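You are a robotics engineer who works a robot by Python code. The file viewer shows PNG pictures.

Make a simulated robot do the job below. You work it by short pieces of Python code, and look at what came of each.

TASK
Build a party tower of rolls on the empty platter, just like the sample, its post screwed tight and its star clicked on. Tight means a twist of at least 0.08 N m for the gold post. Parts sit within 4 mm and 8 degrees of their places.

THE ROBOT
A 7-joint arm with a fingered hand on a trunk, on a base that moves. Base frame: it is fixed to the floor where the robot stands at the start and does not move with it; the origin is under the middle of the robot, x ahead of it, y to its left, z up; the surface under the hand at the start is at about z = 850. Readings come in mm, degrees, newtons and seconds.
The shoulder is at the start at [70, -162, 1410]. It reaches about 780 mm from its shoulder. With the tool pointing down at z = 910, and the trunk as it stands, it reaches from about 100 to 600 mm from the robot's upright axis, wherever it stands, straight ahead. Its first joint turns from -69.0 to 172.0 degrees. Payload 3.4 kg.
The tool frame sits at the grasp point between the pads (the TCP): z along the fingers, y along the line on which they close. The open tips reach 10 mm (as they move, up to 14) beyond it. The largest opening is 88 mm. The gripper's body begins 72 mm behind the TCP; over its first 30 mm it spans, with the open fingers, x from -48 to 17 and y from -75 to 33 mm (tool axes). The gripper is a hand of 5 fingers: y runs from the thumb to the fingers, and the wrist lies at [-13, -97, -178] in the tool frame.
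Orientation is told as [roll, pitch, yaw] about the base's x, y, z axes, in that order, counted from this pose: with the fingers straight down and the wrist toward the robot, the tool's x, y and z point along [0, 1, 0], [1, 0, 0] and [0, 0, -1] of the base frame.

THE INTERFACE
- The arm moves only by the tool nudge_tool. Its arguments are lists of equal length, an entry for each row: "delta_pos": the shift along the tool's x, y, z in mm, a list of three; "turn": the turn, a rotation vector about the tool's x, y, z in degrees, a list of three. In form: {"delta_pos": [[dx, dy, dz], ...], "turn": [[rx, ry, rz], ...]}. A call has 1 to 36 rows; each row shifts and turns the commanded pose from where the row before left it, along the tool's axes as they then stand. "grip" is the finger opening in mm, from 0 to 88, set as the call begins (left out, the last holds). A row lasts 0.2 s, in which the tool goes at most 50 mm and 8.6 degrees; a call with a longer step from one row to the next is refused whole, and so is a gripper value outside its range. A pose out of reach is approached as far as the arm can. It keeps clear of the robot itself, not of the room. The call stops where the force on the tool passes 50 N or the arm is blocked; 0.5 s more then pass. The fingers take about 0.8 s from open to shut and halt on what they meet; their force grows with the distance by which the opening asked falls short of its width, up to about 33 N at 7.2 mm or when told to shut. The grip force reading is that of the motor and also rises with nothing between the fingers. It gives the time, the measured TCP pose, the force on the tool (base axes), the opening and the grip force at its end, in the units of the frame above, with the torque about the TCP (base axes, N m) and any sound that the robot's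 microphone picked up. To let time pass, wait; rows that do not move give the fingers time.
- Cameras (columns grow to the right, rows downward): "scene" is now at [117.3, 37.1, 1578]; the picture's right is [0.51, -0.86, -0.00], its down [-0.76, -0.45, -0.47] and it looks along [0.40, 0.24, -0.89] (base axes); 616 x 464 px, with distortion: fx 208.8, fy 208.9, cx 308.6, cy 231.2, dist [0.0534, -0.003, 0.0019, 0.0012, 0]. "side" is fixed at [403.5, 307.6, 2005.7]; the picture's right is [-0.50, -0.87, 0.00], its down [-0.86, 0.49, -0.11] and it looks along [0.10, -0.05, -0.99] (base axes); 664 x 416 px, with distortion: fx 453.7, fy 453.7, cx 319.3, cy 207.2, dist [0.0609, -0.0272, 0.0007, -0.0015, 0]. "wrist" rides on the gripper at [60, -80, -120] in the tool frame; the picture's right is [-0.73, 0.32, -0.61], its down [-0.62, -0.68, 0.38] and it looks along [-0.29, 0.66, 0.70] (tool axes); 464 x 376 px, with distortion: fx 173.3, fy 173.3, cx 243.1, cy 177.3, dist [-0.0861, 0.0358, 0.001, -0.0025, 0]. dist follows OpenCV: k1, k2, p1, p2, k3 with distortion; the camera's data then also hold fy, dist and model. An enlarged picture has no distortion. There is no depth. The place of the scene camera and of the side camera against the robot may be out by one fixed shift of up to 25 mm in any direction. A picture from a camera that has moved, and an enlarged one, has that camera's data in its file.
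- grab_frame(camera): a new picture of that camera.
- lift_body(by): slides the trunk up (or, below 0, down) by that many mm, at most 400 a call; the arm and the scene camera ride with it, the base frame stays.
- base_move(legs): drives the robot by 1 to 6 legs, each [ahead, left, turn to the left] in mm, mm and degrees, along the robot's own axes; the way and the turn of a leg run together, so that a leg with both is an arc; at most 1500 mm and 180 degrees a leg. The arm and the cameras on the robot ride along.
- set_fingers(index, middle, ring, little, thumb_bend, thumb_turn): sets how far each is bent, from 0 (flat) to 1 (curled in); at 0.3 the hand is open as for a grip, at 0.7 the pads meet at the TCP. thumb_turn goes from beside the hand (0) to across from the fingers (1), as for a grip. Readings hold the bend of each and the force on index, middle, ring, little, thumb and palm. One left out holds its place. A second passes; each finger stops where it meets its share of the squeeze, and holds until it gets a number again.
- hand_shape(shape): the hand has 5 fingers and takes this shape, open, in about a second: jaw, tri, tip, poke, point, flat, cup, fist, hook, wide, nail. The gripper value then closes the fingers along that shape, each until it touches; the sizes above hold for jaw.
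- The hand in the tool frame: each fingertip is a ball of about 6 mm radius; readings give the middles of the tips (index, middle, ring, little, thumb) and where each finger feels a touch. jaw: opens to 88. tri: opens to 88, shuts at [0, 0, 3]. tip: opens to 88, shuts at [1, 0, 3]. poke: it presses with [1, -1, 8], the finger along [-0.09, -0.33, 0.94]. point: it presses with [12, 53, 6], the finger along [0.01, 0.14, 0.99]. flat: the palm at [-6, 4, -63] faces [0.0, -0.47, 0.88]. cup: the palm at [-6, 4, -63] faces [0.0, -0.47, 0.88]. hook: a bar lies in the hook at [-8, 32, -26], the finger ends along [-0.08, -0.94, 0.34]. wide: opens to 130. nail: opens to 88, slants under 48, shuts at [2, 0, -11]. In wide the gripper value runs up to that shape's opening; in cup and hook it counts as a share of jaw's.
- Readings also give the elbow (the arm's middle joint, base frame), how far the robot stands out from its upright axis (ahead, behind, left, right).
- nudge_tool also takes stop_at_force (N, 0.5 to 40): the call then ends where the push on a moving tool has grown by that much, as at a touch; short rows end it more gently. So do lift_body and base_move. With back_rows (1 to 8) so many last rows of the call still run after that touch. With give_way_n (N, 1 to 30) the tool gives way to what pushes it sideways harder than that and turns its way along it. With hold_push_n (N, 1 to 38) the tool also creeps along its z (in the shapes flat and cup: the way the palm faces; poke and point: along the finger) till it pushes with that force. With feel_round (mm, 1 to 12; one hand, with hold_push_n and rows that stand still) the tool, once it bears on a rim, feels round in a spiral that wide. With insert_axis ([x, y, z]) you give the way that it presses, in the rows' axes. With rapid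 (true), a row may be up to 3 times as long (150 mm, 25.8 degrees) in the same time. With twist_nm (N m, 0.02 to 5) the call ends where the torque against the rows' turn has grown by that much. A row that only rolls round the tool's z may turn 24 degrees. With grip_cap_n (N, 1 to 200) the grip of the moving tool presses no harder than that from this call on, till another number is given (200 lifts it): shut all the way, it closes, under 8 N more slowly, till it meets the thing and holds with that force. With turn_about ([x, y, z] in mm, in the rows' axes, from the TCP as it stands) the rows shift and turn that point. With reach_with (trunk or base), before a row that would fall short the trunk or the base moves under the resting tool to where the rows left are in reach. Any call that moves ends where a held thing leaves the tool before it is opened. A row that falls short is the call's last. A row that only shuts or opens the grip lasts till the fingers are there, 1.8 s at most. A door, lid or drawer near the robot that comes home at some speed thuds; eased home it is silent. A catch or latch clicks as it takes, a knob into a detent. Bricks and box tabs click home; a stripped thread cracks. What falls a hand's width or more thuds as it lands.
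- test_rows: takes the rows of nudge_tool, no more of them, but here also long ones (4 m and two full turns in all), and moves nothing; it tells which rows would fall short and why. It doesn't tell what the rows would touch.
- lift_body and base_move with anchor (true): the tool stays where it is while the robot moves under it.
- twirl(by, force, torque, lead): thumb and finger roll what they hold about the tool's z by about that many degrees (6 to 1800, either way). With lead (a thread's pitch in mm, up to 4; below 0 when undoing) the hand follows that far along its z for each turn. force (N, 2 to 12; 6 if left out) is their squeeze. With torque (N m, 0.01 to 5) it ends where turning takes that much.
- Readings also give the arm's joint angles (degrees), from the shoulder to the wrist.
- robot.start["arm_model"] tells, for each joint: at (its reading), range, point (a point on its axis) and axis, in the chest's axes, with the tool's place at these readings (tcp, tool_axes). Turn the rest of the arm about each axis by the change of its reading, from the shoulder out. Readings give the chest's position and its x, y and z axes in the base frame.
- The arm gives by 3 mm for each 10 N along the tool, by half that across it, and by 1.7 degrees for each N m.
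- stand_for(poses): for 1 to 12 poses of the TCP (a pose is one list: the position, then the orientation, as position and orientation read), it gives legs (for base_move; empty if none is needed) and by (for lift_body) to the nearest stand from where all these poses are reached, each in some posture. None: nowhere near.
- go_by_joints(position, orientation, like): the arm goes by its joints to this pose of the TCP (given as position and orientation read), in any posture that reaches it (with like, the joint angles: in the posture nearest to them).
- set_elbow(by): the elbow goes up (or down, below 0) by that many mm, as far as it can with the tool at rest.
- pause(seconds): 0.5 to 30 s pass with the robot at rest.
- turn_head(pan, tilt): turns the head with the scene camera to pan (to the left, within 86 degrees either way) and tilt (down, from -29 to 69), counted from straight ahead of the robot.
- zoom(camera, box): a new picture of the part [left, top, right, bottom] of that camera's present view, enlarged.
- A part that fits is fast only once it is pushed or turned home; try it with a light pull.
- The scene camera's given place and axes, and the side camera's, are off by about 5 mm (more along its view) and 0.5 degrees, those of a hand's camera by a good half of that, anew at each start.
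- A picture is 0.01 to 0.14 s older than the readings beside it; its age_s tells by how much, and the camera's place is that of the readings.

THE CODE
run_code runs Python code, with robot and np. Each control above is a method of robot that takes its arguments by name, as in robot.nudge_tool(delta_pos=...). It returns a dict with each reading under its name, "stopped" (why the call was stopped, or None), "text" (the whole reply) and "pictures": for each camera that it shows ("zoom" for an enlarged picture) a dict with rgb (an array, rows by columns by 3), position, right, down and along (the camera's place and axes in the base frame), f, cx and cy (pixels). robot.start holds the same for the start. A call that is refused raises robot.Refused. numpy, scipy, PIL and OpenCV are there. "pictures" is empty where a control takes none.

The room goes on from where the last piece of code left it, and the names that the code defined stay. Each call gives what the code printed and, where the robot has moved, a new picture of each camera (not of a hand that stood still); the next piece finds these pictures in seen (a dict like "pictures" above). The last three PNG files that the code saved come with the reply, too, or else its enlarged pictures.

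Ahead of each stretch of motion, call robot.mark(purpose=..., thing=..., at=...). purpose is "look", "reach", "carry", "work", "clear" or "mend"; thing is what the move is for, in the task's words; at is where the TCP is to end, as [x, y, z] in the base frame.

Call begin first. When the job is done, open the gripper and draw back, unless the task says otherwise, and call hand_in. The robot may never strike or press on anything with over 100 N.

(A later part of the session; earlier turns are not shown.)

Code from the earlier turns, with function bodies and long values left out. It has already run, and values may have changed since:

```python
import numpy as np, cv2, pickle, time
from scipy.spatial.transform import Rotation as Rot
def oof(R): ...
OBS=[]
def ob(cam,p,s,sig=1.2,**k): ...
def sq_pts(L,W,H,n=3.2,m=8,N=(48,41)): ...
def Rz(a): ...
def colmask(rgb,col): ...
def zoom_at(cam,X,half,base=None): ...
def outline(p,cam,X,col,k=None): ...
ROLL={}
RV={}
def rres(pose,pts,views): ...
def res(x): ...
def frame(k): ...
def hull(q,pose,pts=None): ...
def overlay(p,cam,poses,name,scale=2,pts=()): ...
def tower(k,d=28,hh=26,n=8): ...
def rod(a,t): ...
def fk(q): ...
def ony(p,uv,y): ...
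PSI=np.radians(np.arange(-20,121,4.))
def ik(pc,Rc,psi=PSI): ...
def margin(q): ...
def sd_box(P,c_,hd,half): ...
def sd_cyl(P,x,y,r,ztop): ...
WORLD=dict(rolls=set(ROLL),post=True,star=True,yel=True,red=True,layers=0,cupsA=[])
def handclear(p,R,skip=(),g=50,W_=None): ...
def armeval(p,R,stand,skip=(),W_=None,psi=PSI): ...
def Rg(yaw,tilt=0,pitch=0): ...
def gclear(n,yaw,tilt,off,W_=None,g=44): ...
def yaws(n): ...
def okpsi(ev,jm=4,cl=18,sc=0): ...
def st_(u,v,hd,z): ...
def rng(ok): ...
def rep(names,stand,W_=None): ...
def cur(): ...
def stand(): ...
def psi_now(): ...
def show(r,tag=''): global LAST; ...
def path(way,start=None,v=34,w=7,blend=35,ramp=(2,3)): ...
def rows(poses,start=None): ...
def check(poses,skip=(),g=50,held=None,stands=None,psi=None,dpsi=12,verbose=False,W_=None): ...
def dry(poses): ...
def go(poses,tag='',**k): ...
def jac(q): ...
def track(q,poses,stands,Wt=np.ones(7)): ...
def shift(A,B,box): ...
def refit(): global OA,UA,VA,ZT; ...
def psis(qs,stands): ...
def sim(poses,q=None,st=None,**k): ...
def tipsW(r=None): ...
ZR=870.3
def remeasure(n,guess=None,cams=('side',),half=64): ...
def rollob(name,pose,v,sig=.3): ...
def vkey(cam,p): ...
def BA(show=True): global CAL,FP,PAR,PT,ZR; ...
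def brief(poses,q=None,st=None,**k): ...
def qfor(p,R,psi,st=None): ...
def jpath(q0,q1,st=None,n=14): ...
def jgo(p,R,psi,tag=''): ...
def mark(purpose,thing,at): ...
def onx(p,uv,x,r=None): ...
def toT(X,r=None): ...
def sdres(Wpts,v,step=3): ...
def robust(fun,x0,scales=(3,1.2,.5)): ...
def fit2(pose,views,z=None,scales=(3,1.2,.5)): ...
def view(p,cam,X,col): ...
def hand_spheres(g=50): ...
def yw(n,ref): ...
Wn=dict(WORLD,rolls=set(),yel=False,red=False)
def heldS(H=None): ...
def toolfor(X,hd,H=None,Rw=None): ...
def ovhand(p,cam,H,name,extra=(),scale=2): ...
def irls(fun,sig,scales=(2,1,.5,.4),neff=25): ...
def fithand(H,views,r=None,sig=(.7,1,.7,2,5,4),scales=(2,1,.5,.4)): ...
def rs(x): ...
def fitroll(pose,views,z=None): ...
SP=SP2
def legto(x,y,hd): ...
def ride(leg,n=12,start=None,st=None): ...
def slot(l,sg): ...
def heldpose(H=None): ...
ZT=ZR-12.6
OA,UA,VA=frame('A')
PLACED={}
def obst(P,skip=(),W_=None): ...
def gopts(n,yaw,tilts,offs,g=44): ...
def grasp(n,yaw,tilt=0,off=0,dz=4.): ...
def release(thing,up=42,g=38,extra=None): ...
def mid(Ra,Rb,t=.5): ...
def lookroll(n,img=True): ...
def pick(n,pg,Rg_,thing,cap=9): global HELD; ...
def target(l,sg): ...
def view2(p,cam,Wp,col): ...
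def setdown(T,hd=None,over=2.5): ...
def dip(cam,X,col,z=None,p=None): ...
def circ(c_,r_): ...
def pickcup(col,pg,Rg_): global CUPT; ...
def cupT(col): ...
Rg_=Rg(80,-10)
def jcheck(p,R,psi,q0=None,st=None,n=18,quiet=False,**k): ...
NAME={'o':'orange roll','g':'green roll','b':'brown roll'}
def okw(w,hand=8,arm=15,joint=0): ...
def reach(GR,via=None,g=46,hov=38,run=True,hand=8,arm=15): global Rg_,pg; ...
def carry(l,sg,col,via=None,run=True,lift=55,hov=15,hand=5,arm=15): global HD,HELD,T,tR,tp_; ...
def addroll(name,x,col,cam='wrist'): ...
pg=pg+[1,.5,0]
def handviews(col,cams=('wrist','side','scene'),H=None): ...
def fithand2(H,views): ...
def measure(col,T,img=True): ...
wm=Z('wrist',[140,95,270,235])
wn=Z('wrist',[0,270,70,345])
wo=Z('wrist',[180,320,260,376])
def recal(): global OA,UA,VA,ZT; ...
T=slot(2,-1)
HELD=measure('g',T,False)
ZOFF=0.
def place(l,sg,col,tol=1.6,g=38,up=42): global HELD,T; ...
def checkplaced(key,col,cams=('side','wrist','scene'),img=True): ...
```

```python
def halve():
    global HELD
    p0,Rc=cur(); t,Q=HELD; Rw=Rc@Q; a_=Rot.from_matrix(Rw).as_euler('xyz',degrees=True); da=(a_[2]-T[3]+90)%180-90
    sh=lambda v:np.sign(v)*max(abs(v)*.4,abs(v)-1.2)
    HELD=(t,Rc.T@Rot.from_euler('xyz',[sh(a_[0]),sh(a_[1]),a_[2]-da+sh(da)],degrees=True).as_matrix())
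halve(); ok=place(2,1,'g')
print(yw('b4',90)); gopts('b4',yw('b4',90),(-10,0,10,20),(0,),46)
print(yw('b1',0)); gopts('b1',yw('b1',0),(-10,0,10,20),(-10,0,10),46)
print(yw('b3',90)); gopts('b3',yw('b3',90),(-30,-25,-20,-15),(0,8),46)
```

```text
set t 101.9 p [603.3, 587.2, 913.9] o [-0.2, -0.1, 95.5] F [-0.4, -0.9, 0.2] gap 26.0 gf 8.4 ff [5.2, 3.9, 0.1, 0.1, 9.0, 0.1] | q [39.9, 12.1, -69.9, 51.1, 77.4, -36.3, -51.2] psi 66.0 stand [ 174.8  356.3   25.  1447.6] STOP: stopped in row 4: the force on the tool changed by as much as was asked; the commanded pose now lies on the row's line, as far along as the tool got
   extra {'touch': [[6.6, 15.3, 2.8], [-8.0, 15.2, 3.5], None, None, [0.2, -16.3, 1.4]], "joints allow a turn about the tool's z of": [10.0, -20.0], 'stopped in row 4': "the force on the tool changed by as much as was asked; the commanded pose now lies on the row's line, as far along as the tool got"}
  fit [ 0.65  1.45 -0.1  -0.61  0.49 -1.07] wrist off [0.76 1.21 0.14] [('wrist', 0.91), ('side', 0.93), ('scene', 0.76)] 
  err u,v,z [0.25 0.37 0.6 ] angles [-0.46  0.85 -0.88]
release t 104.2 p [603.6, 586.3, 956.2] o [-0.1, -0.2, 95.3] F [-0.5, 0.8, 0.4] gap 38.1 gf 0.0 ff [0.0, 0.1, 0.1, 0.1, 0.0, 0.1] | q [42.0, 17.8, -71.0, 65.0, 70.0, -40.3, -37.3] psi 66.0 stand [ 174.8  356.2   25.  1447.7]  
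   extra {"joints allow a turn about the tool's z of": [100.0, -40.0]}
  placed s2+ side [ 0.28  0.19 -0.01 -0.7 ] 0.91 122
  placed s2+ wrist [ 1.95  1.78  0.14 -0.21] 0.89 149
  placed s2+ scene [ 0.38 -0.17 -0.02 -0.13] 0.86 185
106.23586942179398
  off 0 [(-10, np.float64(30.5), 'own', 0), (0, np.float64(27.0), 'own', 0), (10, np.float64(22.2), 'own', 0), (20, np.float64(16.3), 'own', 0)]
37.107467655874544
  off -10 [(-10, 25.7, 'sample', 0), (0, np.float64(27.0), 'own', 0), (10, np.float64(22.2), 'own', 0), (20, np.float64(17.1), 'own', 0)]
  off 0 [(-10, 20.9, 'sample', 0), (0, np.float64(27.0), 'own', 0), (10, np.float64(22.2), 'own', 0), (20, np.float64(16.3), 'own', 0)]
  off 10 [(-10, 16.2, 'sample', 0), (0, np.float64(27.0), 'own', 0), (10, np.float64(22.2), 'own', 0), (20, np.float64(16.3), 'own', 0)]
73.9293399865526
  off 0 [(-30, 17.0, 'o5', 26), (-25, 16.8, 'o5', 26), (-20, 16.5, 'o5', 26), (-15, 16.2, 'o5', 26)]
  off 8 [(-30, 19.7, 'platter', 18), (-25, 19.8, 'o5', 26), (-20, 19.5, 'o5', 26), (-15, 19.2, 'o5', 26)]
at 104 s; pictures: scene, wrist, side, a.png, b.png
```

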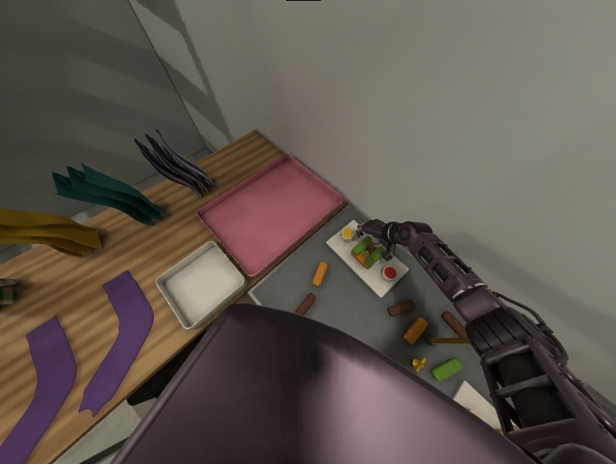

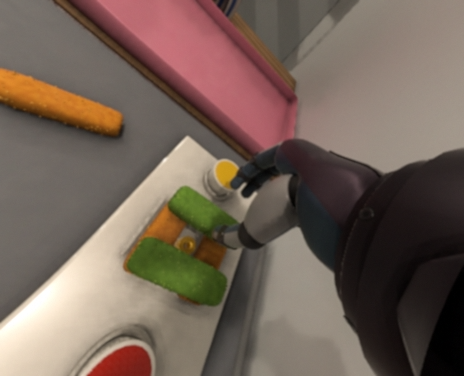

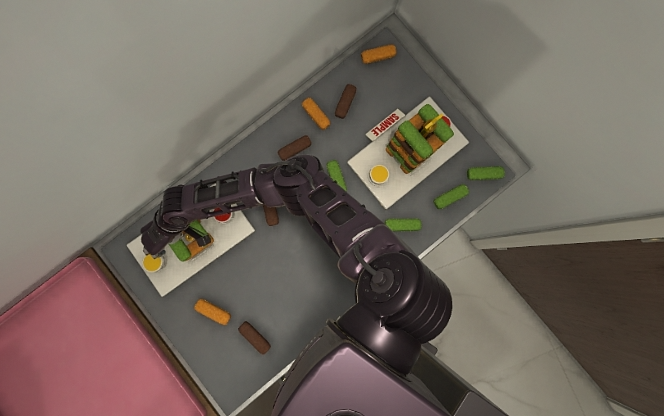

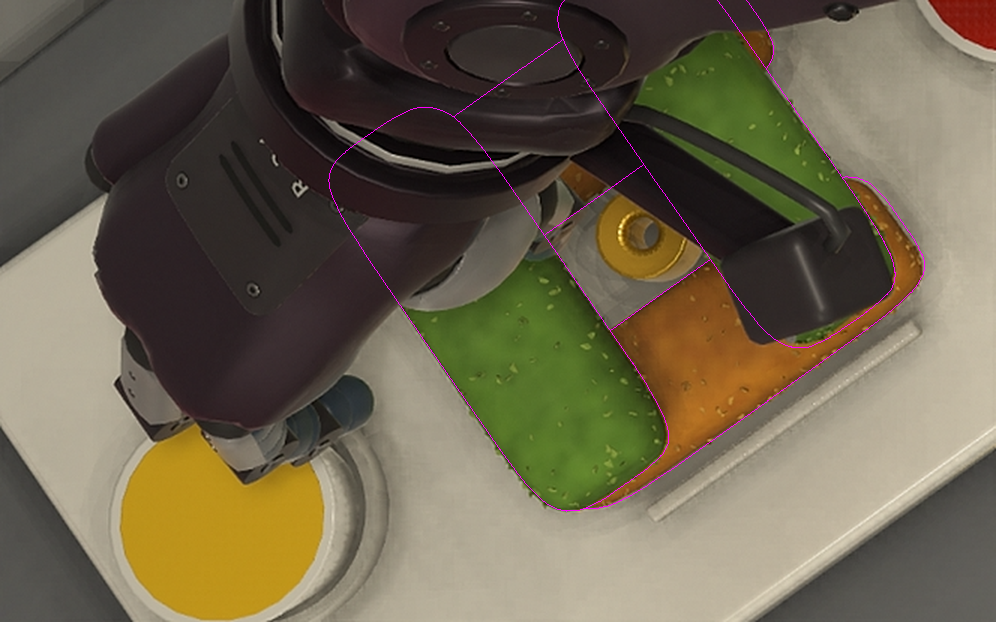

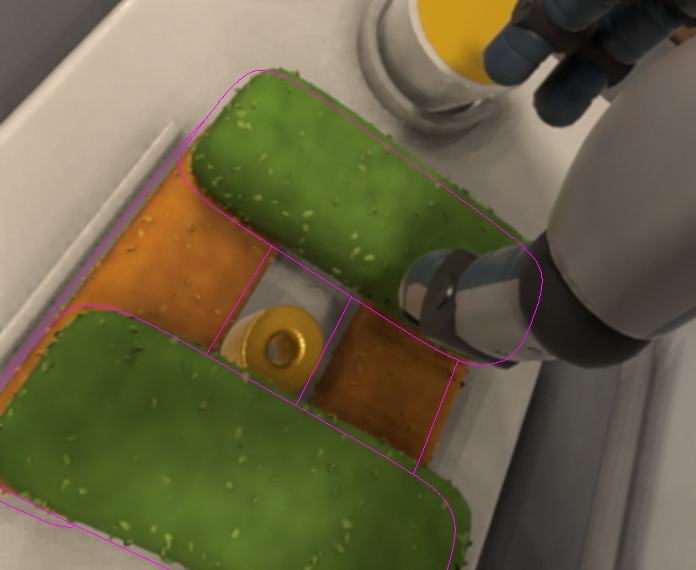

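```python
gopts('o5',yw('o5',90),(-35,-30,-25),(-5,0,5,10),42)
ps=np.radians([10,25,40,55,70,85,100])
for t_ in(-22,-17,0):
    for sg in(-1,1):
        ev=armeval(slot(3,sg)[:3]+[0,0,4],Rg(6,t_),stand(),psi=ps); print('L3',t_,sg,'far' if ev is None else (np.round(ev['jm']),np.round(ev['sc'])))
out=[]
for n,tl,of in (('b1',0,0),('b1',12,0),('b1',20,-8),('b1',-25,0),('o3',-15,0),('o3',-25,-8),('g2',0,0),('g2',15,0)):
    p,R=grasp(n,yw(n,90 if n=='o3' else 0),tl,of); best=[]
    for u in (170,200,232,260,280):
      for v in (60,110,160,210,260,320):
        for hd in (-5,10,25):
            ev=armeval(p,R,st_(u,v,hd,1448),W_=Wn)
            if ev is None: continue
            sc=np.where((ev['jm']>6)&(ev['sc']>5),ev['cl'],-99); sm=np.minimum(np.minimum(sc[:-4],sc[2:-2]),sc[4:]); k=sm.argmax(); best.append((round(float(sm[k])),u,v,hd,round(np.degrees(PSI[k+2])),round(ev['q'][0,3])))
    print(n,tl,of,sorted(best,reverse=True)[:6],'| here:',[b_ for b_ in best if b_[1:4]==(232,320,25)])
```

```text
off -5 [(-35, 3.6, 'post', 26), (-30, 2.9, 'post', 26), (-25, -0.7, 'post', 2)]
  off 0 [(-35, 5.6, 'star', 24), (-30, 6.7, 'post', 26), (-25, 4.2, 'post', 2)]
  off 5 [(-35, 2.9, 'star', 24), (-30, 7.6, 'star', 24), (-25, 9.2, 'post', 2)]
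  off 10 [(-35, 1.3, 'star', 24), (-30, 5.3, 'star', 24), (-25, 9.7, 'star', 24)]
L3 -22 -1 (array([ 1., -4., -8., -9., -9., -8., -4.]), array([ 3., 11., 17., 20., 23., 25., 22.]))
L3 -22 1 (array([7., 5., 3., 1., 1., 3., 5.]), array([-7.,  1.,  7., 12., 16., 20., 19.]))
L3 -17 -1 (array([ 3., -2., -6., -7., -7., -6., -2.]), array([10., 19., 26., 30., 32., 32., 28.]))
L3 -17 1 (array([10.,  6.,  4.,  2.,  2.,  4.,  7.]), array([ 2., 10., 17., 23., 27., 28., 26.]))
L3 0 -1 (array([13.,  9.,  5.,  3.,  3.,  4.,  7.]), array([24., 35., 43., 49., 52., 51., 47.]))
L3 0 1 (array([17., 15., 13., 12., 12., 13., 16.]), array([22., 32., 40., 46., 49., 49., 47.]))
b1 0 0 [(25, 280, 60, 25, 112, 82), (24, 260, 60, 25, 112, 78), (22, 280, 110, 25, 112, 78), (22, 280, 60, 10, 112, 75), (22, 232, 60, 25, 112, 72), (21, 260, 110, 25, 112, 74)] | here: []
b1 12 0 [(34, 280, 110, 25, 108, 70), (34, 232, 60, 25, 108, 63), (30, 260, 60, 25, 108, 70), (30, 260, 60, 10, 104, 62), (29, 280, 60, -5, 112, 55), (26, 280, 60, 10, 112, 67)] | here: []
b1 20 -8 [(36, 260, 60, 25, 84, 61), (36, 260, 60, 10, 92, 51), (34, 232, 60, 25, 88, 52), (33, 280, 60, 10, 80, 58), (33, 280, 60, -5, 96, 42), (32, 280, 110, 25, 88, 59)] | here: []
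b1 -25 0 [(-4, 280, 60, 25, 112, 86), (-6, 260, 60, 25, 112, 82), (-7, 280, 320, 25, -12, 60), (-8, 280, 110, 25, 112, 85), (-8, 280, 60, 10, 112, 79), (-8, 260, 320, 25, -12, 56)] | here: [(-9, 232, 320, 25, -12, 48)]
o3 -15 0 [(62, 280, 60, 25, 100, 67), (53, 260, 60, 25, 100, 61), (49, 280, 60, 10, 104, 55), (48, 280, 110, 25, 100, 65), (44, 280, 260, 10, -12, 27), (42, 260, 260, 25, 4, 31)] | here: []
o3 -25 -8 [(62, 280, 60, 25, 112, 70), (36, 260, 260, 10, -12, 17), (24, 260, 60, 25, 88, 64), (23, 280, 260, 10, -12, 36), (23, 280, 60, 10, 92, 59), (23, 260, 260, 25, -4, 38)] | here: []
g2 0 0 [(146, 280, 320, 10, 72, 100), (146, 280, 320, -5, 40, 102), (146, 280, 260, 10, 56, 103), (146, 280, 260, -5, 28, 105), (146, 280, 210, -5, 12, 104), (146, 260, 320, 10, 60, 101)] | here: [(146, 232, 320, 25, 80, 99)]
g2 15 0 [(138, 280, 320, 10, 84, 94), (138, 280, 320, -5, 48, 97), (138, 280, 260, 10, 88, 98), (138, 280, 260, -5, 48, 100), (138, 280, 210, 10, 72, 99), (138, 280, 210, -5, 32, 102)] | here: [(138, 232, 320, 25, 92, 92)]
at 104 s; pictures: none, as the robot has not moved
```

```python
for tl in (-35,-42,-50):
    for of in (0,10,20):
        p,R=grasp('b1',yw('b1',0),tl,of,5); ev=armeval(p,R,stand(),psi=np.radians([-10,5,20,35,50]))
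        print(tl,of,handclear(p,R,('b1',),44)[:2],'far' if ev is None else (np.round(ev['cl']),np.round(ev['jm']),round(ev['q'][0,3])))
G=dict(o3=(yw('o3',90),-15,0),o5=(yw('o5',90),-25,7),o6=(yw('o6',90),18,0),g1=(yw('g1',90),-30,-10),g2=(yw('g2',0),0,0),g3=(yw('g3',0),15,0),g4=(yw('g4',0),15,0),b1=(yw('b1',0),-45,15),b2=(yw('b2',0),-38,8))
TASK={n:grasp(n,*G[n]) for n in G}
for nm_,l,sg,R in [('L4o5',4,-1,Rg(96,-25)),('L4o3',4,1,Rg(96,-15)),('L5a',5,-1,Rg(6,15)),('L5b',5,1,Rg(6,15)),('L6a',6,-1,Rg(96,-38)),('L6b',6,1,Rg(96,-45)),('L7a',7,-1,Rg(6,18)),('L7b',7,1,Rg(6,18)),('L8a',8,-1,Rg(96,0)),('L8b',8,1,Rg(96,-30))]: TASK[nm_]=(slot(l,sg)[:3]+[0,0,12],R)
res_=[]
for u in (215,232,250,270):
  for v in (240,260,280,300,320,345):
    for hd in (15,25,35):
        ok={n:int(okpsi(armeval(*TASK[n],st_(u,v,hd,1448),W_=Wn))[(PSI>-.1)&(PSI<1.75)].sum()) for n in TASK}
        res_.append((sum(v_>=4 for v_ in ok.values()),sum(ok.values()),u,v,hd,[n for n in ok if ok[n]<4]))
for r_ in sorted(res_,key=lambda r:(-r[0],-r[1]))[:10]: print(r_)
rep(list(TASK),stand())
```

```text
-35 0 [(-1.2, 'sample', 0), (23.6, 'o3', 17)] (array([-3., -3., -3., -3., -3.]), array([37., 42., 47., 50., 50.]), 52)
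-35 10 [(2.4, 'sample', 0), (16.2, 'o3', 17)] (array([1., 1., 1., 1., 1.]), array([35., 40., 45., 51., 53.]), 55)
-35 20 [(7.8, 'sample', 0), (9.6, 'o3', 17)] (array([6., 6., 6., 6., 6.]), array([34., 38., 44., 50., 56.]), 58)
-42 0 [(6.6, 'sample', 0), (20.5, 'o3', 17)] (array([5., 5., 5., 5., 5.]), array([35., 40., 45., 50., 50.]), 52)
-42 10 [(12.9, 'o3', 17), (12.9, 'sample', 0)] (array([11., 11., 11., 11., 11.]), array([34., 38., 44., 50., 53.]), 55)
-42 20 [(6.2, 'o3', 17), (20.1, 'sample', 0)] (array([18., 18., 18., 18., 18.]), array([32., 37., 42., 49., 55.]), 58)
-50 0 [(14.2, 'platterB', 13), (16.1, 'o3', 16)] (array([17., 17., 17., 17., 17.]), array([22., 22., -0., 48., 48.]), 50)
-50 10 [(9.4, 'o3', 17), (14.2, 'platterB', 13)] (array([25., 25., 25., 25., 25.]), array([25., 29.,  8., 48., 51.]), 53)
-50 20 [(2.3, 'o3', 17), (14.6, 'platterB', 13)] (array([33., 33., 33., 33., 33.]), array([28., 35., 41., 47., 54.]), 56)
(18, 401, 215, 280, 35, ['o3'])
(18, 381, 270, 260, 15, ['o6'])
(18, 375, 250, 260, 25, ['o6'])
(18, 371, 250, 240, 25, ['o6'])
(18, 358, 232, 240, 35, ['o6'])
(18, 356, 270, 240, 15, ['o6'])
(18, 327, 270, 240, 25, ['o6'])
(17, 421, 215, 320, 15, ['o3', 'o6'])
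(17, 415, 215, 300, 15, ['o3', 'o6'])
(17, 412, 215, 345, 25, ['o3', 'g4'])
   o3 far
   o5 ok -16..119 | joints -16..119 clear -20..119 self -20..119 | best 12 [ -18.    7.   22.   86.   59.  -61. -123.] 40 post
   o6 ok 0..119 | joints -16..119 clear -20..119 self 0..119 | best 84 [ 42.  -2. -98.  38. 112. -46. -74.] 80 s2+
   g1 ok -20..119 | joints -20..119 clear -20..119 self -20..119 | best -4 [ -12.   -2.   53.   81.   58.  -68. -137.] 27 sample
   g2 ok 68..119 | joints 32..119 clear -20..119 self 68..119 | best 120 [-54.  38. -21.  99. -45. -51. 130.] 146 table
   g3 ok 12..104 | joints 8..104 clear -20..119 self -20..119 | best 60 [-40.  18.  55.  48. 107. -55. -86.] 130 wallR
   g4 far
   b1 ok -20..119 | joints -20..119 clear -20..119 self -20..119 | best -20 [   6.    7.   58.   56.   60.  -25. -134.] 20 sample
   b2 ok -20..44 | joints -20..119 clear -20..48 self -20..119 | best -12 [  6.  -4.  16.  65. -61. -46.  30.] 36 post
   L4o5 ok -20..119 | joints -20..119 clear -20..119 self -20..119 | best 96 [  53.   33. -103.   91.    9.  -29.   26.] 91 post
   L4o3 ok -20..119 | joints -20..119 clear -20..119 self -20..119 | best 84 [ 50.  23. -90.  79.  41. -30.  -4.] 107 post
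   L5a ok -16..119 | joints -20..119 clear -20..119 self -20..119 | best 0 [  0.  -6. -23.  99. -21. -64.  48.] 196 post
   L5b ok -16..119 | joints -20..119 clear -20..119 self -20..119 | best 116 [  71.   17. -124.   89.   20.  -58.  138.] 148 wallB
   L6a ok -20..119 | joints -20..119 clear -20..119 self -20..119 | best 76 [ 37.  36. -81. 104.  -0. -44.   8.] 87 post
   L6b ok -20..119 | joints -20..119 clear -20..119 self -20..119 | best 40 [ 16.  17. -52.  97.  -5. -44. -24.] 108 post
   L7a ok -16..119 | joints -16..119 clear -20..119 self -16..119 | best -8 [ -1. -12. -17. 108. -19. -70.  38.] 213 post
   L7b ok -16..119 | joints -16..119 clear -20..119 self -16..119 | best 116 [  77.   21. -124.   99.   21.  -61.  139.] 137 wallB
   L8a ok 40..119 | joints 36..119 clear -20..119 self -20..119 | best 92 [ 65.  38. -94.  95.  78. -37. -16.] 83 wallB
   L8b ok -16..119 | joints -16..119 clear -20..119 self -16..119 | best 100 [  69.   27. -108.  104.   15.  -45.   31.] 151 wallB
at 104 s; pictures: none, as the robot has not moved
```

```python
ok=reach(('b4',yw('b4',90),12,0))
if ok:
    ok=pick('b4',pg,Rg_,'brown roll')
    if ok:
        p0,Rc=cur(); tp_,tR=toolfor(slot(3,-1)[:3],slot(3,-1)[3])
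        ok=carry(3,-1,'b',via=[([430,530,985],mid(Rc,tR,.5)),(tp_+[-35,0,62],mid(Rc,tR,.92))],lift=50)
```

```text
11 rows [ 19.  20. -82.  94.  40. -42. -10.] 56.0 {'hand': (23.2, 'b4', 23, 10), 'arm': (78.8, 'post', 2), 'joint': (34.6, 6, 6), 'self': (62.6, 0)}
[ 18.  17. -84.  84.  44. -35. -15.] 58.00000000000001 {'hand': (35.3, 'o6', 11, 3), 'arm': (94.7, 'post', 1), 'joint': (39.5, 6, 0), 'self': (59.8, 3)}
every row is in reach
hover t 107.6 p [313.8, 535.0, 913.7] o [12.0, 0.1, 106.2] F [0.4, -0.1, 1.3] gap 44.5 gf 0.1 ff [0.1, 0.0, 0.0, 0.0, 0.0, 0.1] | q [18.9, 20.1, -82.0, 94.5, 39.9, -42.6, -9.4] psi 57.0 stand [ 173.2  356.1   25.  1447.2]  
   extra {"joints allow a turn about the tool's z of": [70.0, -120.0]}
   b4 side [ 0.16 -0.25 -0.83] 0.73
   b4 wrist [-0.54  2.42  0.88] 0.58
down t 109.5 p [312.3, 536.8, 876.5] o [12.1, 0.1, 106.3] F [-0.8, 0.5, 0.1] gap 44.5 gf 0.1 ff [0.0, 0.1, 0.1, 0.0, 0.0, 0.1] | q [18.6, 17.1, -84.0, 83.9, 43.6, -35.6, -15.0] psi 59.0 stand [ 173.2  356.2   25.  1447.2]  
   extra {"joints allow a turn about the tool's z of": [60.0, -90.0]}
   b4 side [ 0.09  0.04 -0.06] 0.73
   b4 wrist [-0.06  1.28  1.05] 0.58
close t 111.3 p [312.4, 536.5, 876.3] o [12.0, 0.1, 106.2] F [-0.3, 0.0, 0.4] gap 25.9 gf 9.1 ff [4.1, 3.9, 0.0, 0.1, 8.1, 0.1] | q [18.6, 17.1, -84.0, 83.9, 43.6, -35.6, -14.9] psi 59.0 stand [ 173.2  356.2   25.  1447.2]  
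   extra {'mean force': [-0.23, 0.01, 0.05], 'touch': [[8.3, 15.0, 3.1], [-7.2, 14.6, 3.4], None, None, [-0.2, -15.5, 2.0]], "joints allow a turn about the tool's z of": [60.0, -90.0]}
   b4 side [-0.03  0.19  0.03] 0.72
   b4 wrist [-0.26  1.65  1.32] 0.65
18 rows [  6.   1. -34.  88. -21. -63.  64.] 14.0 {'hand': (22.4, 's2-', 23, 15), 'held': (11.0, 's2+', 15), 'arm': (94.7, 'post', 0), 'joint': (10.5, 6, 12), 'self': (34.7, 15)} [12.   0.1  5.4]
every row is in reach
carry t 115.4 p [578.9, 554.2, 951.1] o [12.1, 0.2, 5.4] F [-0.1, 0.9, -1.1] gap 25.9 gf 8.6 ff [4.4, 3.9, 0.0, 0.0, 8.3, 0.0] | q [6.8, 2.5, -36.2, 87.9, -20.6, -63.4, 65.7] psi 17.0 stand [ 173.6  356.4   25.  1447.1]  
   extra {'touch': [[8.1, 14.3, 2.9], [-7.9, 15.2, 3.1], None, None, [-0.1, -15.2, 3.0]], "joints allow a turn about the tool's z of": [20.0, -80.0]}
  fit [ 0.85  0.72 -0.45 -0.85  2.04 -1.35] wrist off [ 0.12  0.26 -0.44] [('wrist', 0.74), ('side', 0.58), ('scene', 0.79)] 
  err u,v,z [-0.17  1.57 13.13] angles [-0.77  1.93 -1.36]
at 115 s; pictures: scene, wrist, side, a.png, b.png, c.png
```

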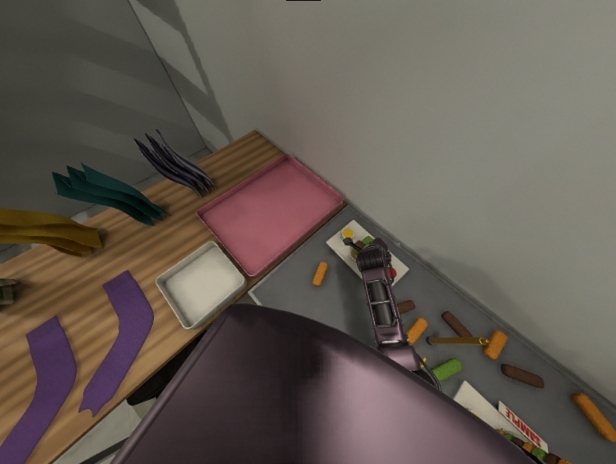

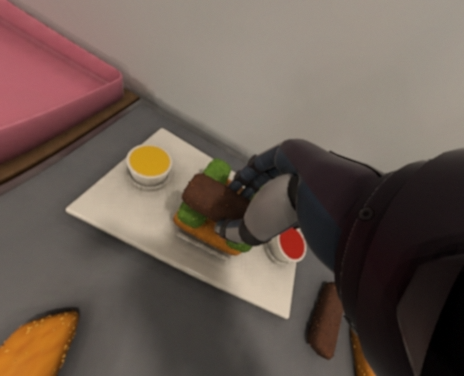

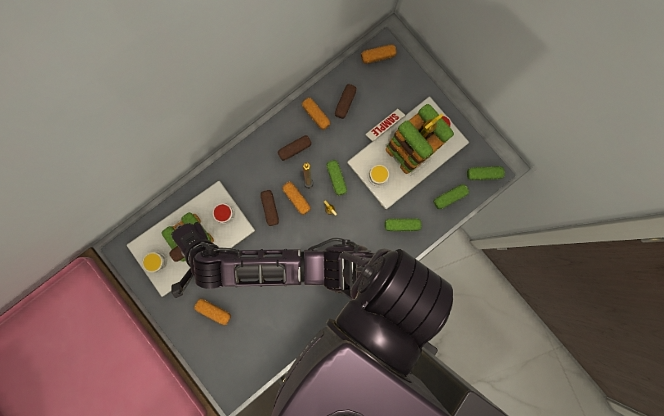

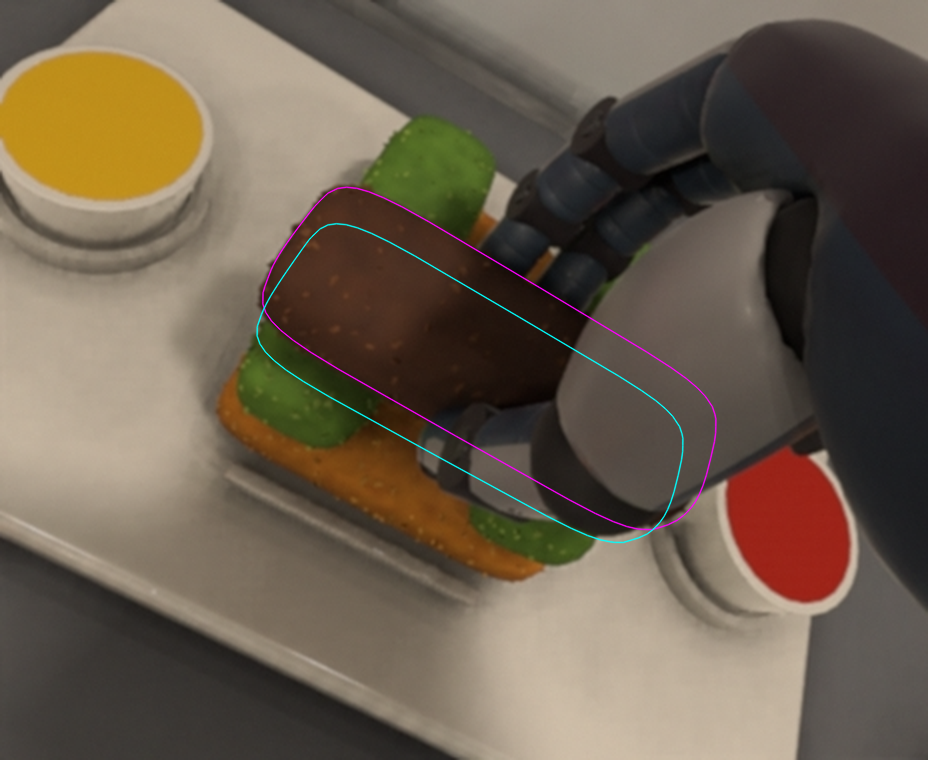

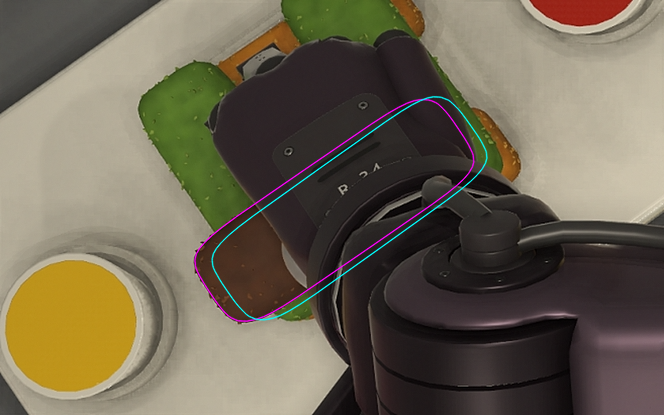

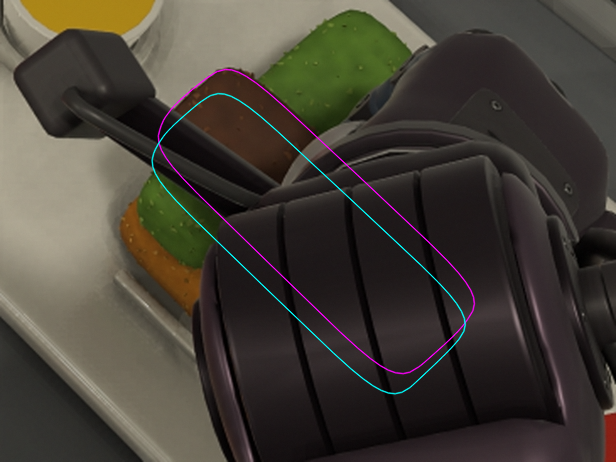

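```python
def pick(n,pg,Rg_,thing,cap=9):
    global HELD
    mark('reach',thing,pg)
    p0,Rc=cur(); pp=path([(np.r_[pg[:2],pg[2]+.6*(p0[2]-pg[2])],Rg_),(pg,Rg_)],v=10,blend=6,ramp=(0,1))
    r=go(pp,'down',stop_at_force=5)
    if r['stopped']: return False
    o=lookroll(n,False)
    if max([np.linalg.norm(d_[:2]) for d_,e_ in o.values() if e_>.4] or [0])>4: print('roll has moved'); return False
    r=show(robot.nudge_tool(delta_pos=[[0,0,0]],turn=[[0,0,0]],grip=0,grip_cap_n=cap),'close')
    ff=r['finger forces']
    if not(23<r['finger_gap']<32 and ff[4]>2 and min(ff[:2])>.8): print('odd grip'); return False
    o2=lookroll(n,False); x=ROLL[n].copy()
    if 'wrist' in o and 'wrist' in o2 and o2['wrist'][1]>.45:
        d_=o2['wrist'][0]-o['wrist'][0]; x[:2]+=d_[:2]; x[3]+=d_[2]
    p0,Rc=cur(); Q=Rc.T@Rz(x[3])
    if Q[0,0]<0: Q=Q@Rz(180)
    HELD=(Rc.T@(x[:3]-p0),Q); WORLD['rolls'].discard(n); return True
halve(); ok=place(3,-1,'b')
if ok:
    for tl,of in ((-14,8),(-17,5),(-10,12)):
        print(tl,of); reach(('b3',yw('b3',90),tl,of),run=False)
```

```text
set t 117.2 p [579.6, 551.9, 938.1] o [12.8, 0.4, 5.9] F [0.6, 0.5, 0.8] gap 25.9 gf 8.9 ff [4.6, 4.2, 0.1, 0.0, 8.3, 0.0] | q [8.1, 4.9, -39.2, 85.2, -19.1, -60.6, 69.5] psi 22.0 stand [ 173.4  356.3   25.  1446.8] STOP: stopped in row 4: the force on the tool changed by as much as was asked; the commanded pose now lies on the row's line, as far along as the tool got
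   extra {'touch': [[8.0, 15.3, 3.0], [-6.1, 16.0, 2.5], None, None, [1.4, -15.7, 3.1]], "joints allow a turn about the tool's z of": [30.0, -160.0], 'stopped in row 4': "the force on the tool changed by as much as was asked; the commanded pose now lies on the row's line, as far along as the tool got"}
  fit [ 0.59  0.47 -0.31 -1.68  3.77 -2.03] wrist off [ 0.39 -0.89 -0.54] [('wrist', 0.76), ('side', 0.58), ('scene', 0.83)] 
  err u,v,z [-0.18 -0.26 -0.14] angles [-1.86  3.81 -2.14]
release t 119.5 p [580.0, 553.2, 981.0] o [12.8, 0.4, 5.9] F [0.6, 0.3, 0.7] gap 37.0 gf 0.1 ff [0.1, 0.0, 0.0, 0.0, 0.1, 0.0] | q [8.1, 5.3, -38.3, 94.7, -16.9, -69.1, 65.4] psi 21.0 stand [ 173.4  356.3   25.  1446.8]  
   extra {"joints allow a turn about the tool's z of": [20.0, -80.0]}
  placed s3- side [-1.13 -0.53 -0.02 -2.1 ] 0.39 121
  placed s3- wrist [ 0.7  -1.34 -0.2   0.14] 0.61 192
  placed s3- scene [ 1.09 -1.33  0.   -0.65] 0.53 91
-14 8
13 rows [  8.  50. -60.  99.   7. -26.  17.] 80.0 {'hand': (23.6, 'b3', 19, 12), 'arm': (22.1, 'post', 11), 'joint': (12.3, 6, 0), 'self': (44.6, 0)}
[  8.  45. -61.  89.   5. -20.  17.] 80.0 {'hand': (19.1, 'o5', 26, 3), 'arm': (22.1, 'post', 0), 'joint': (46.6, 4, 0), 'self': (105.2, 3)}
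every row is in reach
-17 5
13 rows [  7.  49. -59. 100.   1. -28.  20.] 80.0 {'hand': (23.4, 'b3', 19, 12), 'arm': (28.2, 'post', 11), 'joint': (12.3, 6, 0), 'self': (44.6, 0)}
[  6.  44. -59.  90.  -1. -22.  20.] 78.0 {'hand': (18.2, 'o5', 26, 3), 'arm': (28.2, 'post', 0), 'joint': (46.3, 4, 0), 'self': (102.9, 3)}
every row is in reach
-10 12
13 rows [ 10.  51. -62.  99.  16. -25.  14.] 82.0 {'hand': (15.6, 'post', 0, 11), 'arm': (13.9, 'post', 12), 'joint': (12.4, 6, 0), 'self': (44.7, 0)}
[ 10.  46. -63.  89.  14. -19.  13.] 82.0 {'hand': (15.6, 'post', 0, 0), 'arm': (13.9, 'post', 0), 'joint': (47.3, 4, 0), 'self': (106.5, 3)}
at 119 s; pictures: scene, wrist, side, a.png, b.png
```

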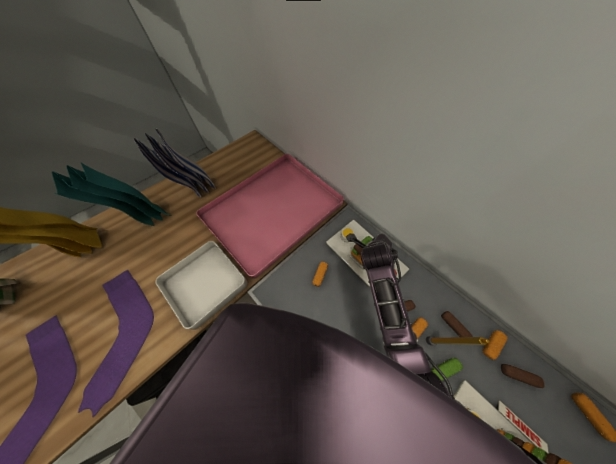

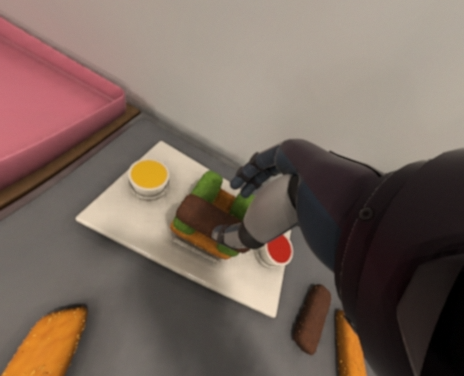

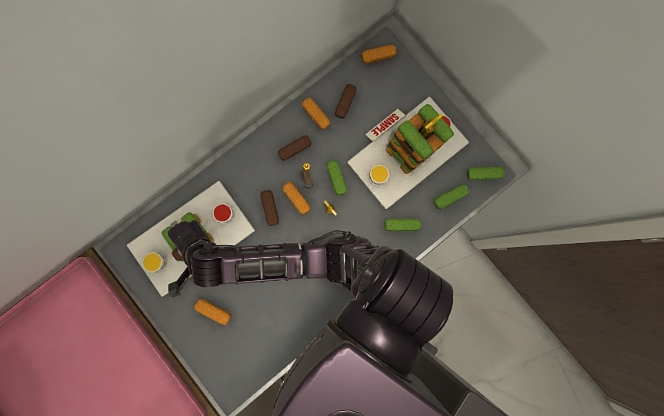

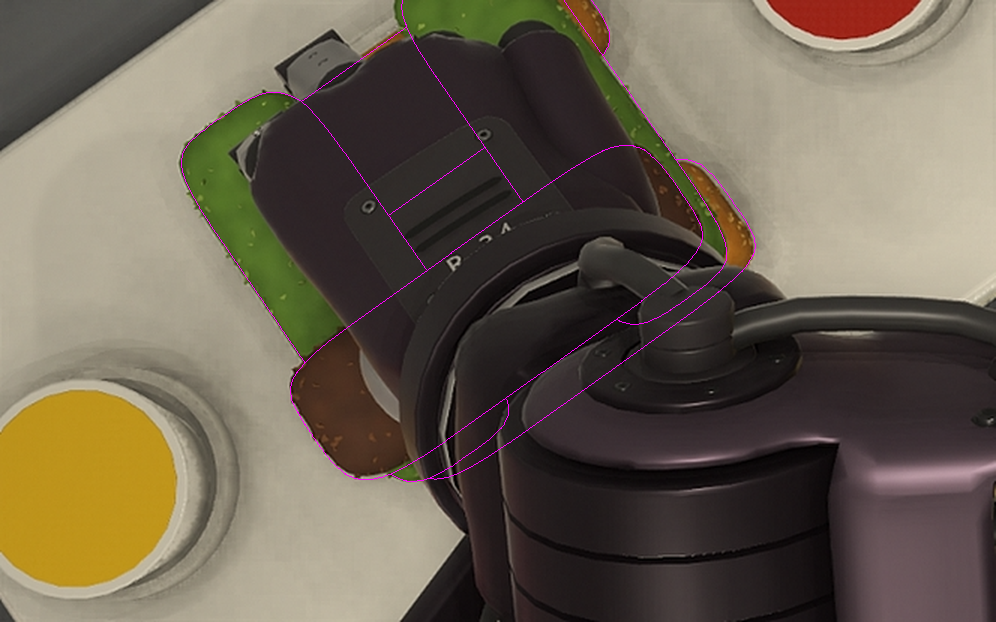

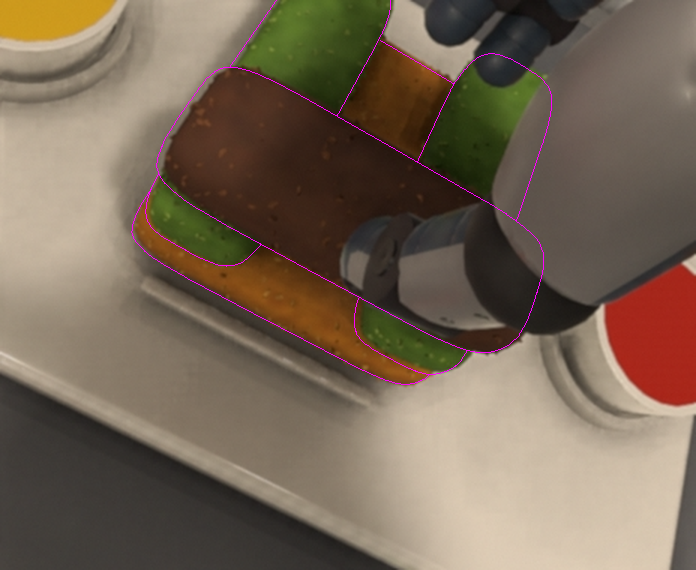

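```python
ok=reach(('b3',yw('b3',90),-15,7))
def towerview(name='c.png',cam='side'):
    zt=max(x[2] for x in PLACED.values()); p=zoom_at(cam,np.r_[OA[:2],(zt+OA[2])/2+15],95); overlay(p,cam,list(PLACED.values()),name,2); return p
_=checkplaced('s3-','b',('side','scene'),False); _=towerview()
```

```text
13 rows [  8.  50. -60. 100.   5. -27.  18.] 80.0 {'hand': (23.5, 'b3', 19, 12), 'arm': (24.1, 'post', 11), 'joint': (12.3, 6, 0), 'self': (44.6, 0)}
[  7.  45. -60.  89.   3. -21.  18.] 78.0 {'hand': (18.8, 'o5', 26, 3), 'arm': (24.1, 'post', 0), 'joint': (46.5, 4, 0), 'self': (103.3, 3)}
every row is in reach
hover t 122.4 p [565.6, 350.4, 911.7] o [-14.7, -0.4, 74.1] F [-0.7, -0.5, -0.2] gap 44.2 gf 0.1 ff [0.1, 0.0, 0.1, 0.1, 0.0, 0.1] | q [7.3, 49.6, -59.7, 99.4, 5.0, -26.6, 18.1] psi 80.0 stand [ 175.2  356.    25.  1447.6]  
   extra {"joints allow a turn about the tool's z of": [100.0, -40.0]}
   b3 side [-1.33 -4.84  2.62] 0.04
   b3 wrist [-0.61  2.17  0.45] 0.66
  placed s3- side [ 0.07 -0.54 -0.04 -0.59] 0.52 202
  placed s3- scene [ 0.78 -0.26 -0.08 -0.01] 0.8 192
at 122 s; pictures: scene, wrist, side, a.png, b.png, c.png
```

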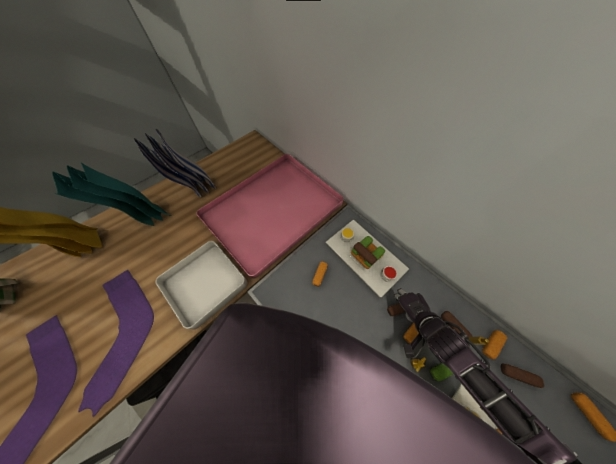

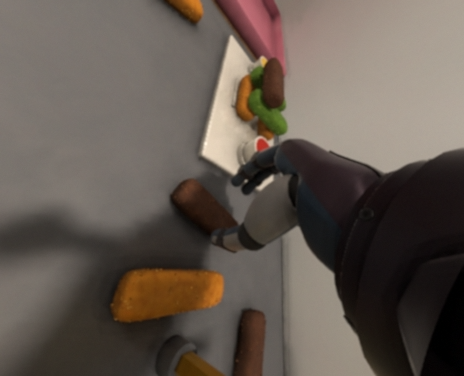

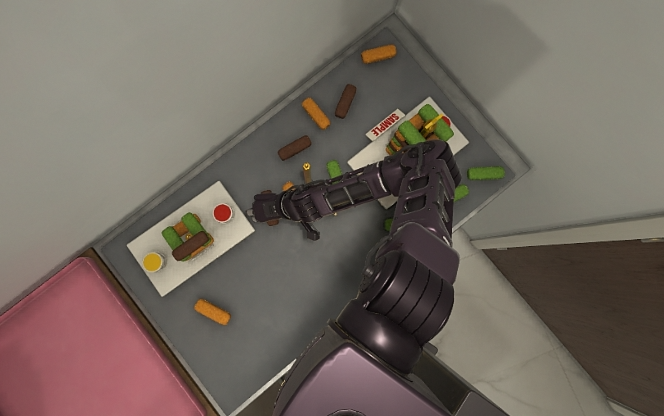

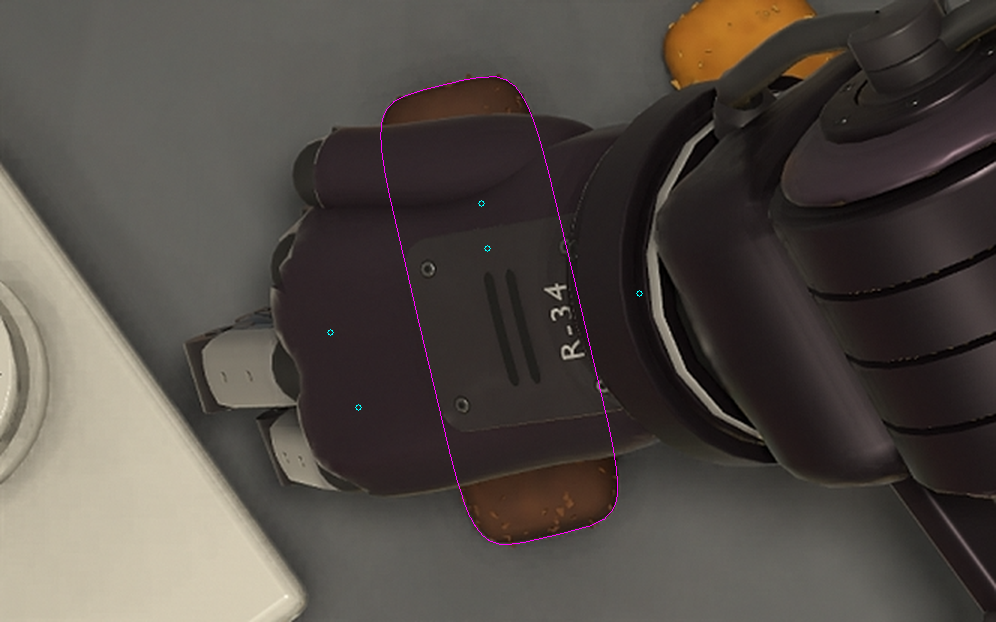

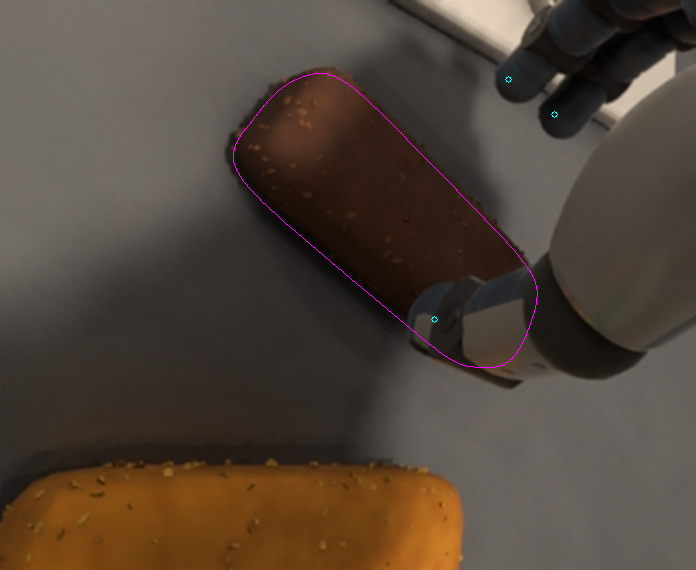

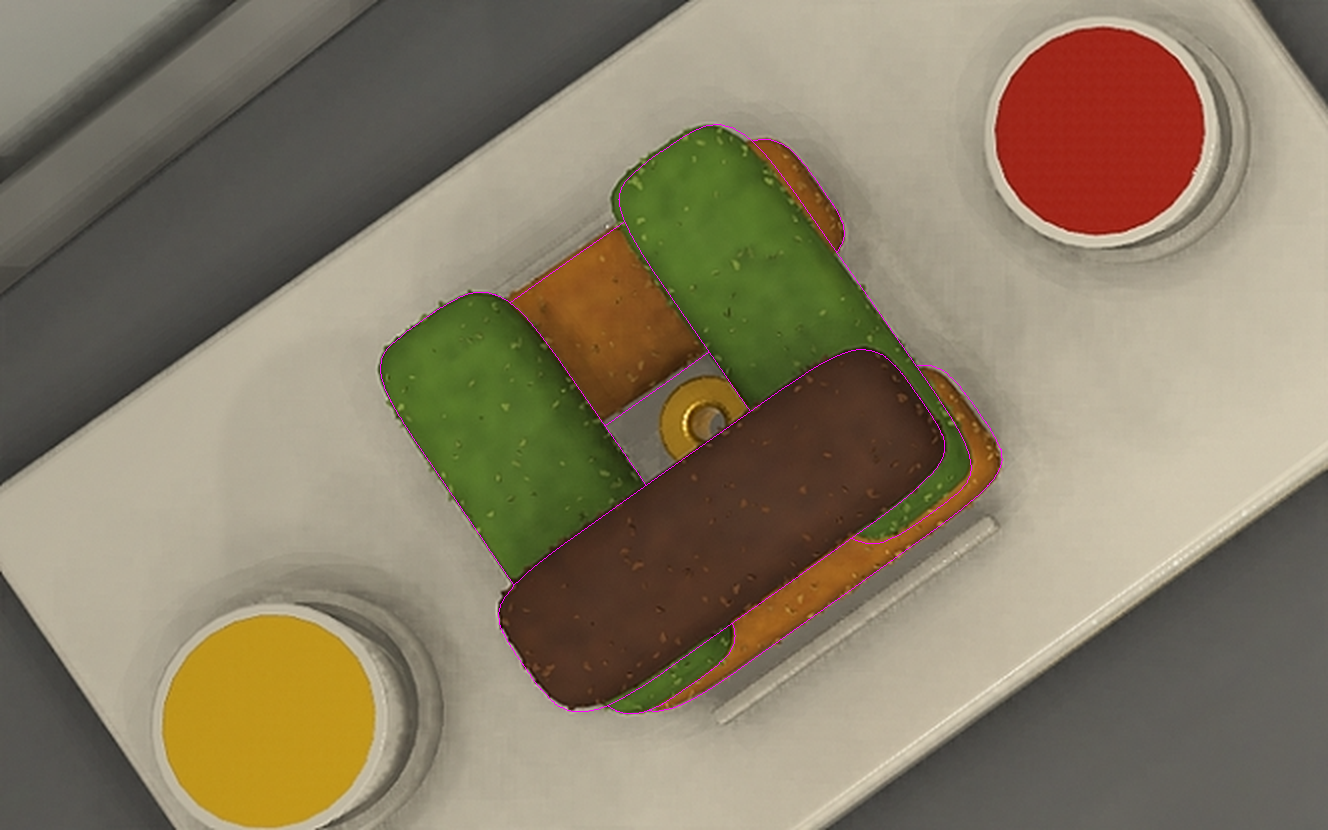

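```python
ok=pick('b3',pg+[-.3,1,0],Rg_,'brown roll')
if ok:
    T=slot(3,1); tp_,tR=toolfor(T[:3],T[3]); p0,Rc=cur(); print(oof(tR))
    for dz in (0,15,30,45):
        ev=armeval(tp_+[0,0,dz],tR,stand(),psi=np.radians([0,10,25,40,55,70,85,100,115])); print(dz,np.round(ev['jm']),np.round(ev['sc']))
    pp=path([(p0+[0,0,75],Rc),(tp_+[-10,-110,55],mid(Rc,tR,.35)),(tp_+[0,-15,42],mid(Rc,tR,.8)),(tp_+[0,0,30],tR),(tp_+[0,0,15],tR)],v=32,blend=20)
    sim(pp[2:],held=heldS(),g=30); dry(pp+[(tp_,tR)])
```

```text
down t 124.3 p [567.4, 349.4, 875.8] o [-15.1, 0.3, 74.0] F [0.6, -0.4, 0.0] gap 44.2 gf 0.1 ff [0.1, 0.0, 0.1, 0.0, 0.1, 0.0] | q [7.3, 44.7, -60.0, 89.7, 3.3, -21.7, 17.1] psi 79.0 stand [ 175.2  356.    25.  1447.6]  
   extra {"joints allow a turn about the tool's z of": [80.0, -50.0]}
   b3 side [-0.06 -0.14  0.04] 0.58
   b3 wrist [-0.43  1.91  0.52] 0.47
close t 125.8 p [567.5, 349.9, 875.5] o [-15.1, 0.3, 74.0] F [0.0, -0.3, -0.6] gap 25.7 gf 8.4 ff [4.3, 4.0, 0.1, 0.0, 8.4, 0.0] | q [7.3, 44.6, -60.0, 89.6, 3.3, -21.7, 17.0] psi 79.0 stand [ 175.2  356.    25.  1447.6]  
   extra {'mean force': [-0.13, 0.06, 0.05], 'touch': [[6.7, 14.5, 3.2], [-7.3, 14.6, 3.2], None, None, [-0.6, -16.4, 2.8]], "joints allow a turn about the tool's z of": [80.0, -50.0]}
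   b3 side [-0.34 -3.98  6.64] 0.19
   b3 wrist [ 0.01  1.34 -0.57] 0.44
[-15.1    0.3    6.18]
0 [ 6. 10.  7.  5.  4.  4.  5.  8. 13.] [-5.  1. 10. 17. 22. 27. 28. 26. 22.]
15 [ 6.  8.  4.  1. -0.  0.  2.  6. 10.] [-4.  3. 13. 20. 27. 32. 32. 29. 25.]
30 [ 7.  5.  1. -2. -3. -3. -1.  3.  8.] [-3.  5. 15. 23. 30. 34. 34. 32. 28.]
45 [ 6.  2. -2. -5. -6. -6. -3.  1.  6.] [-3.  5. 17. 26. 34. 37. 37. 34. 30.]
psi [80. 76. 70. 62. 58. 52. 46. 42. 38. 32. 28. 26. 26. 28.] q end [ 28.  -6. -46.  58. -23. -78.  63.]
14 rows {'hand': (15.8, 's3-', 27, 13), 'held': (11.0, 's2+', 13), 'arm': (25.9, 'post', 0), 'joint': (1.2, 6, 11), 'self': (14.4, 13)}
every row is in reach
at 126 s; pictures: scene, wrist, side, 504_zoom.png, 507_zoom.png, 509_zoom.png
```

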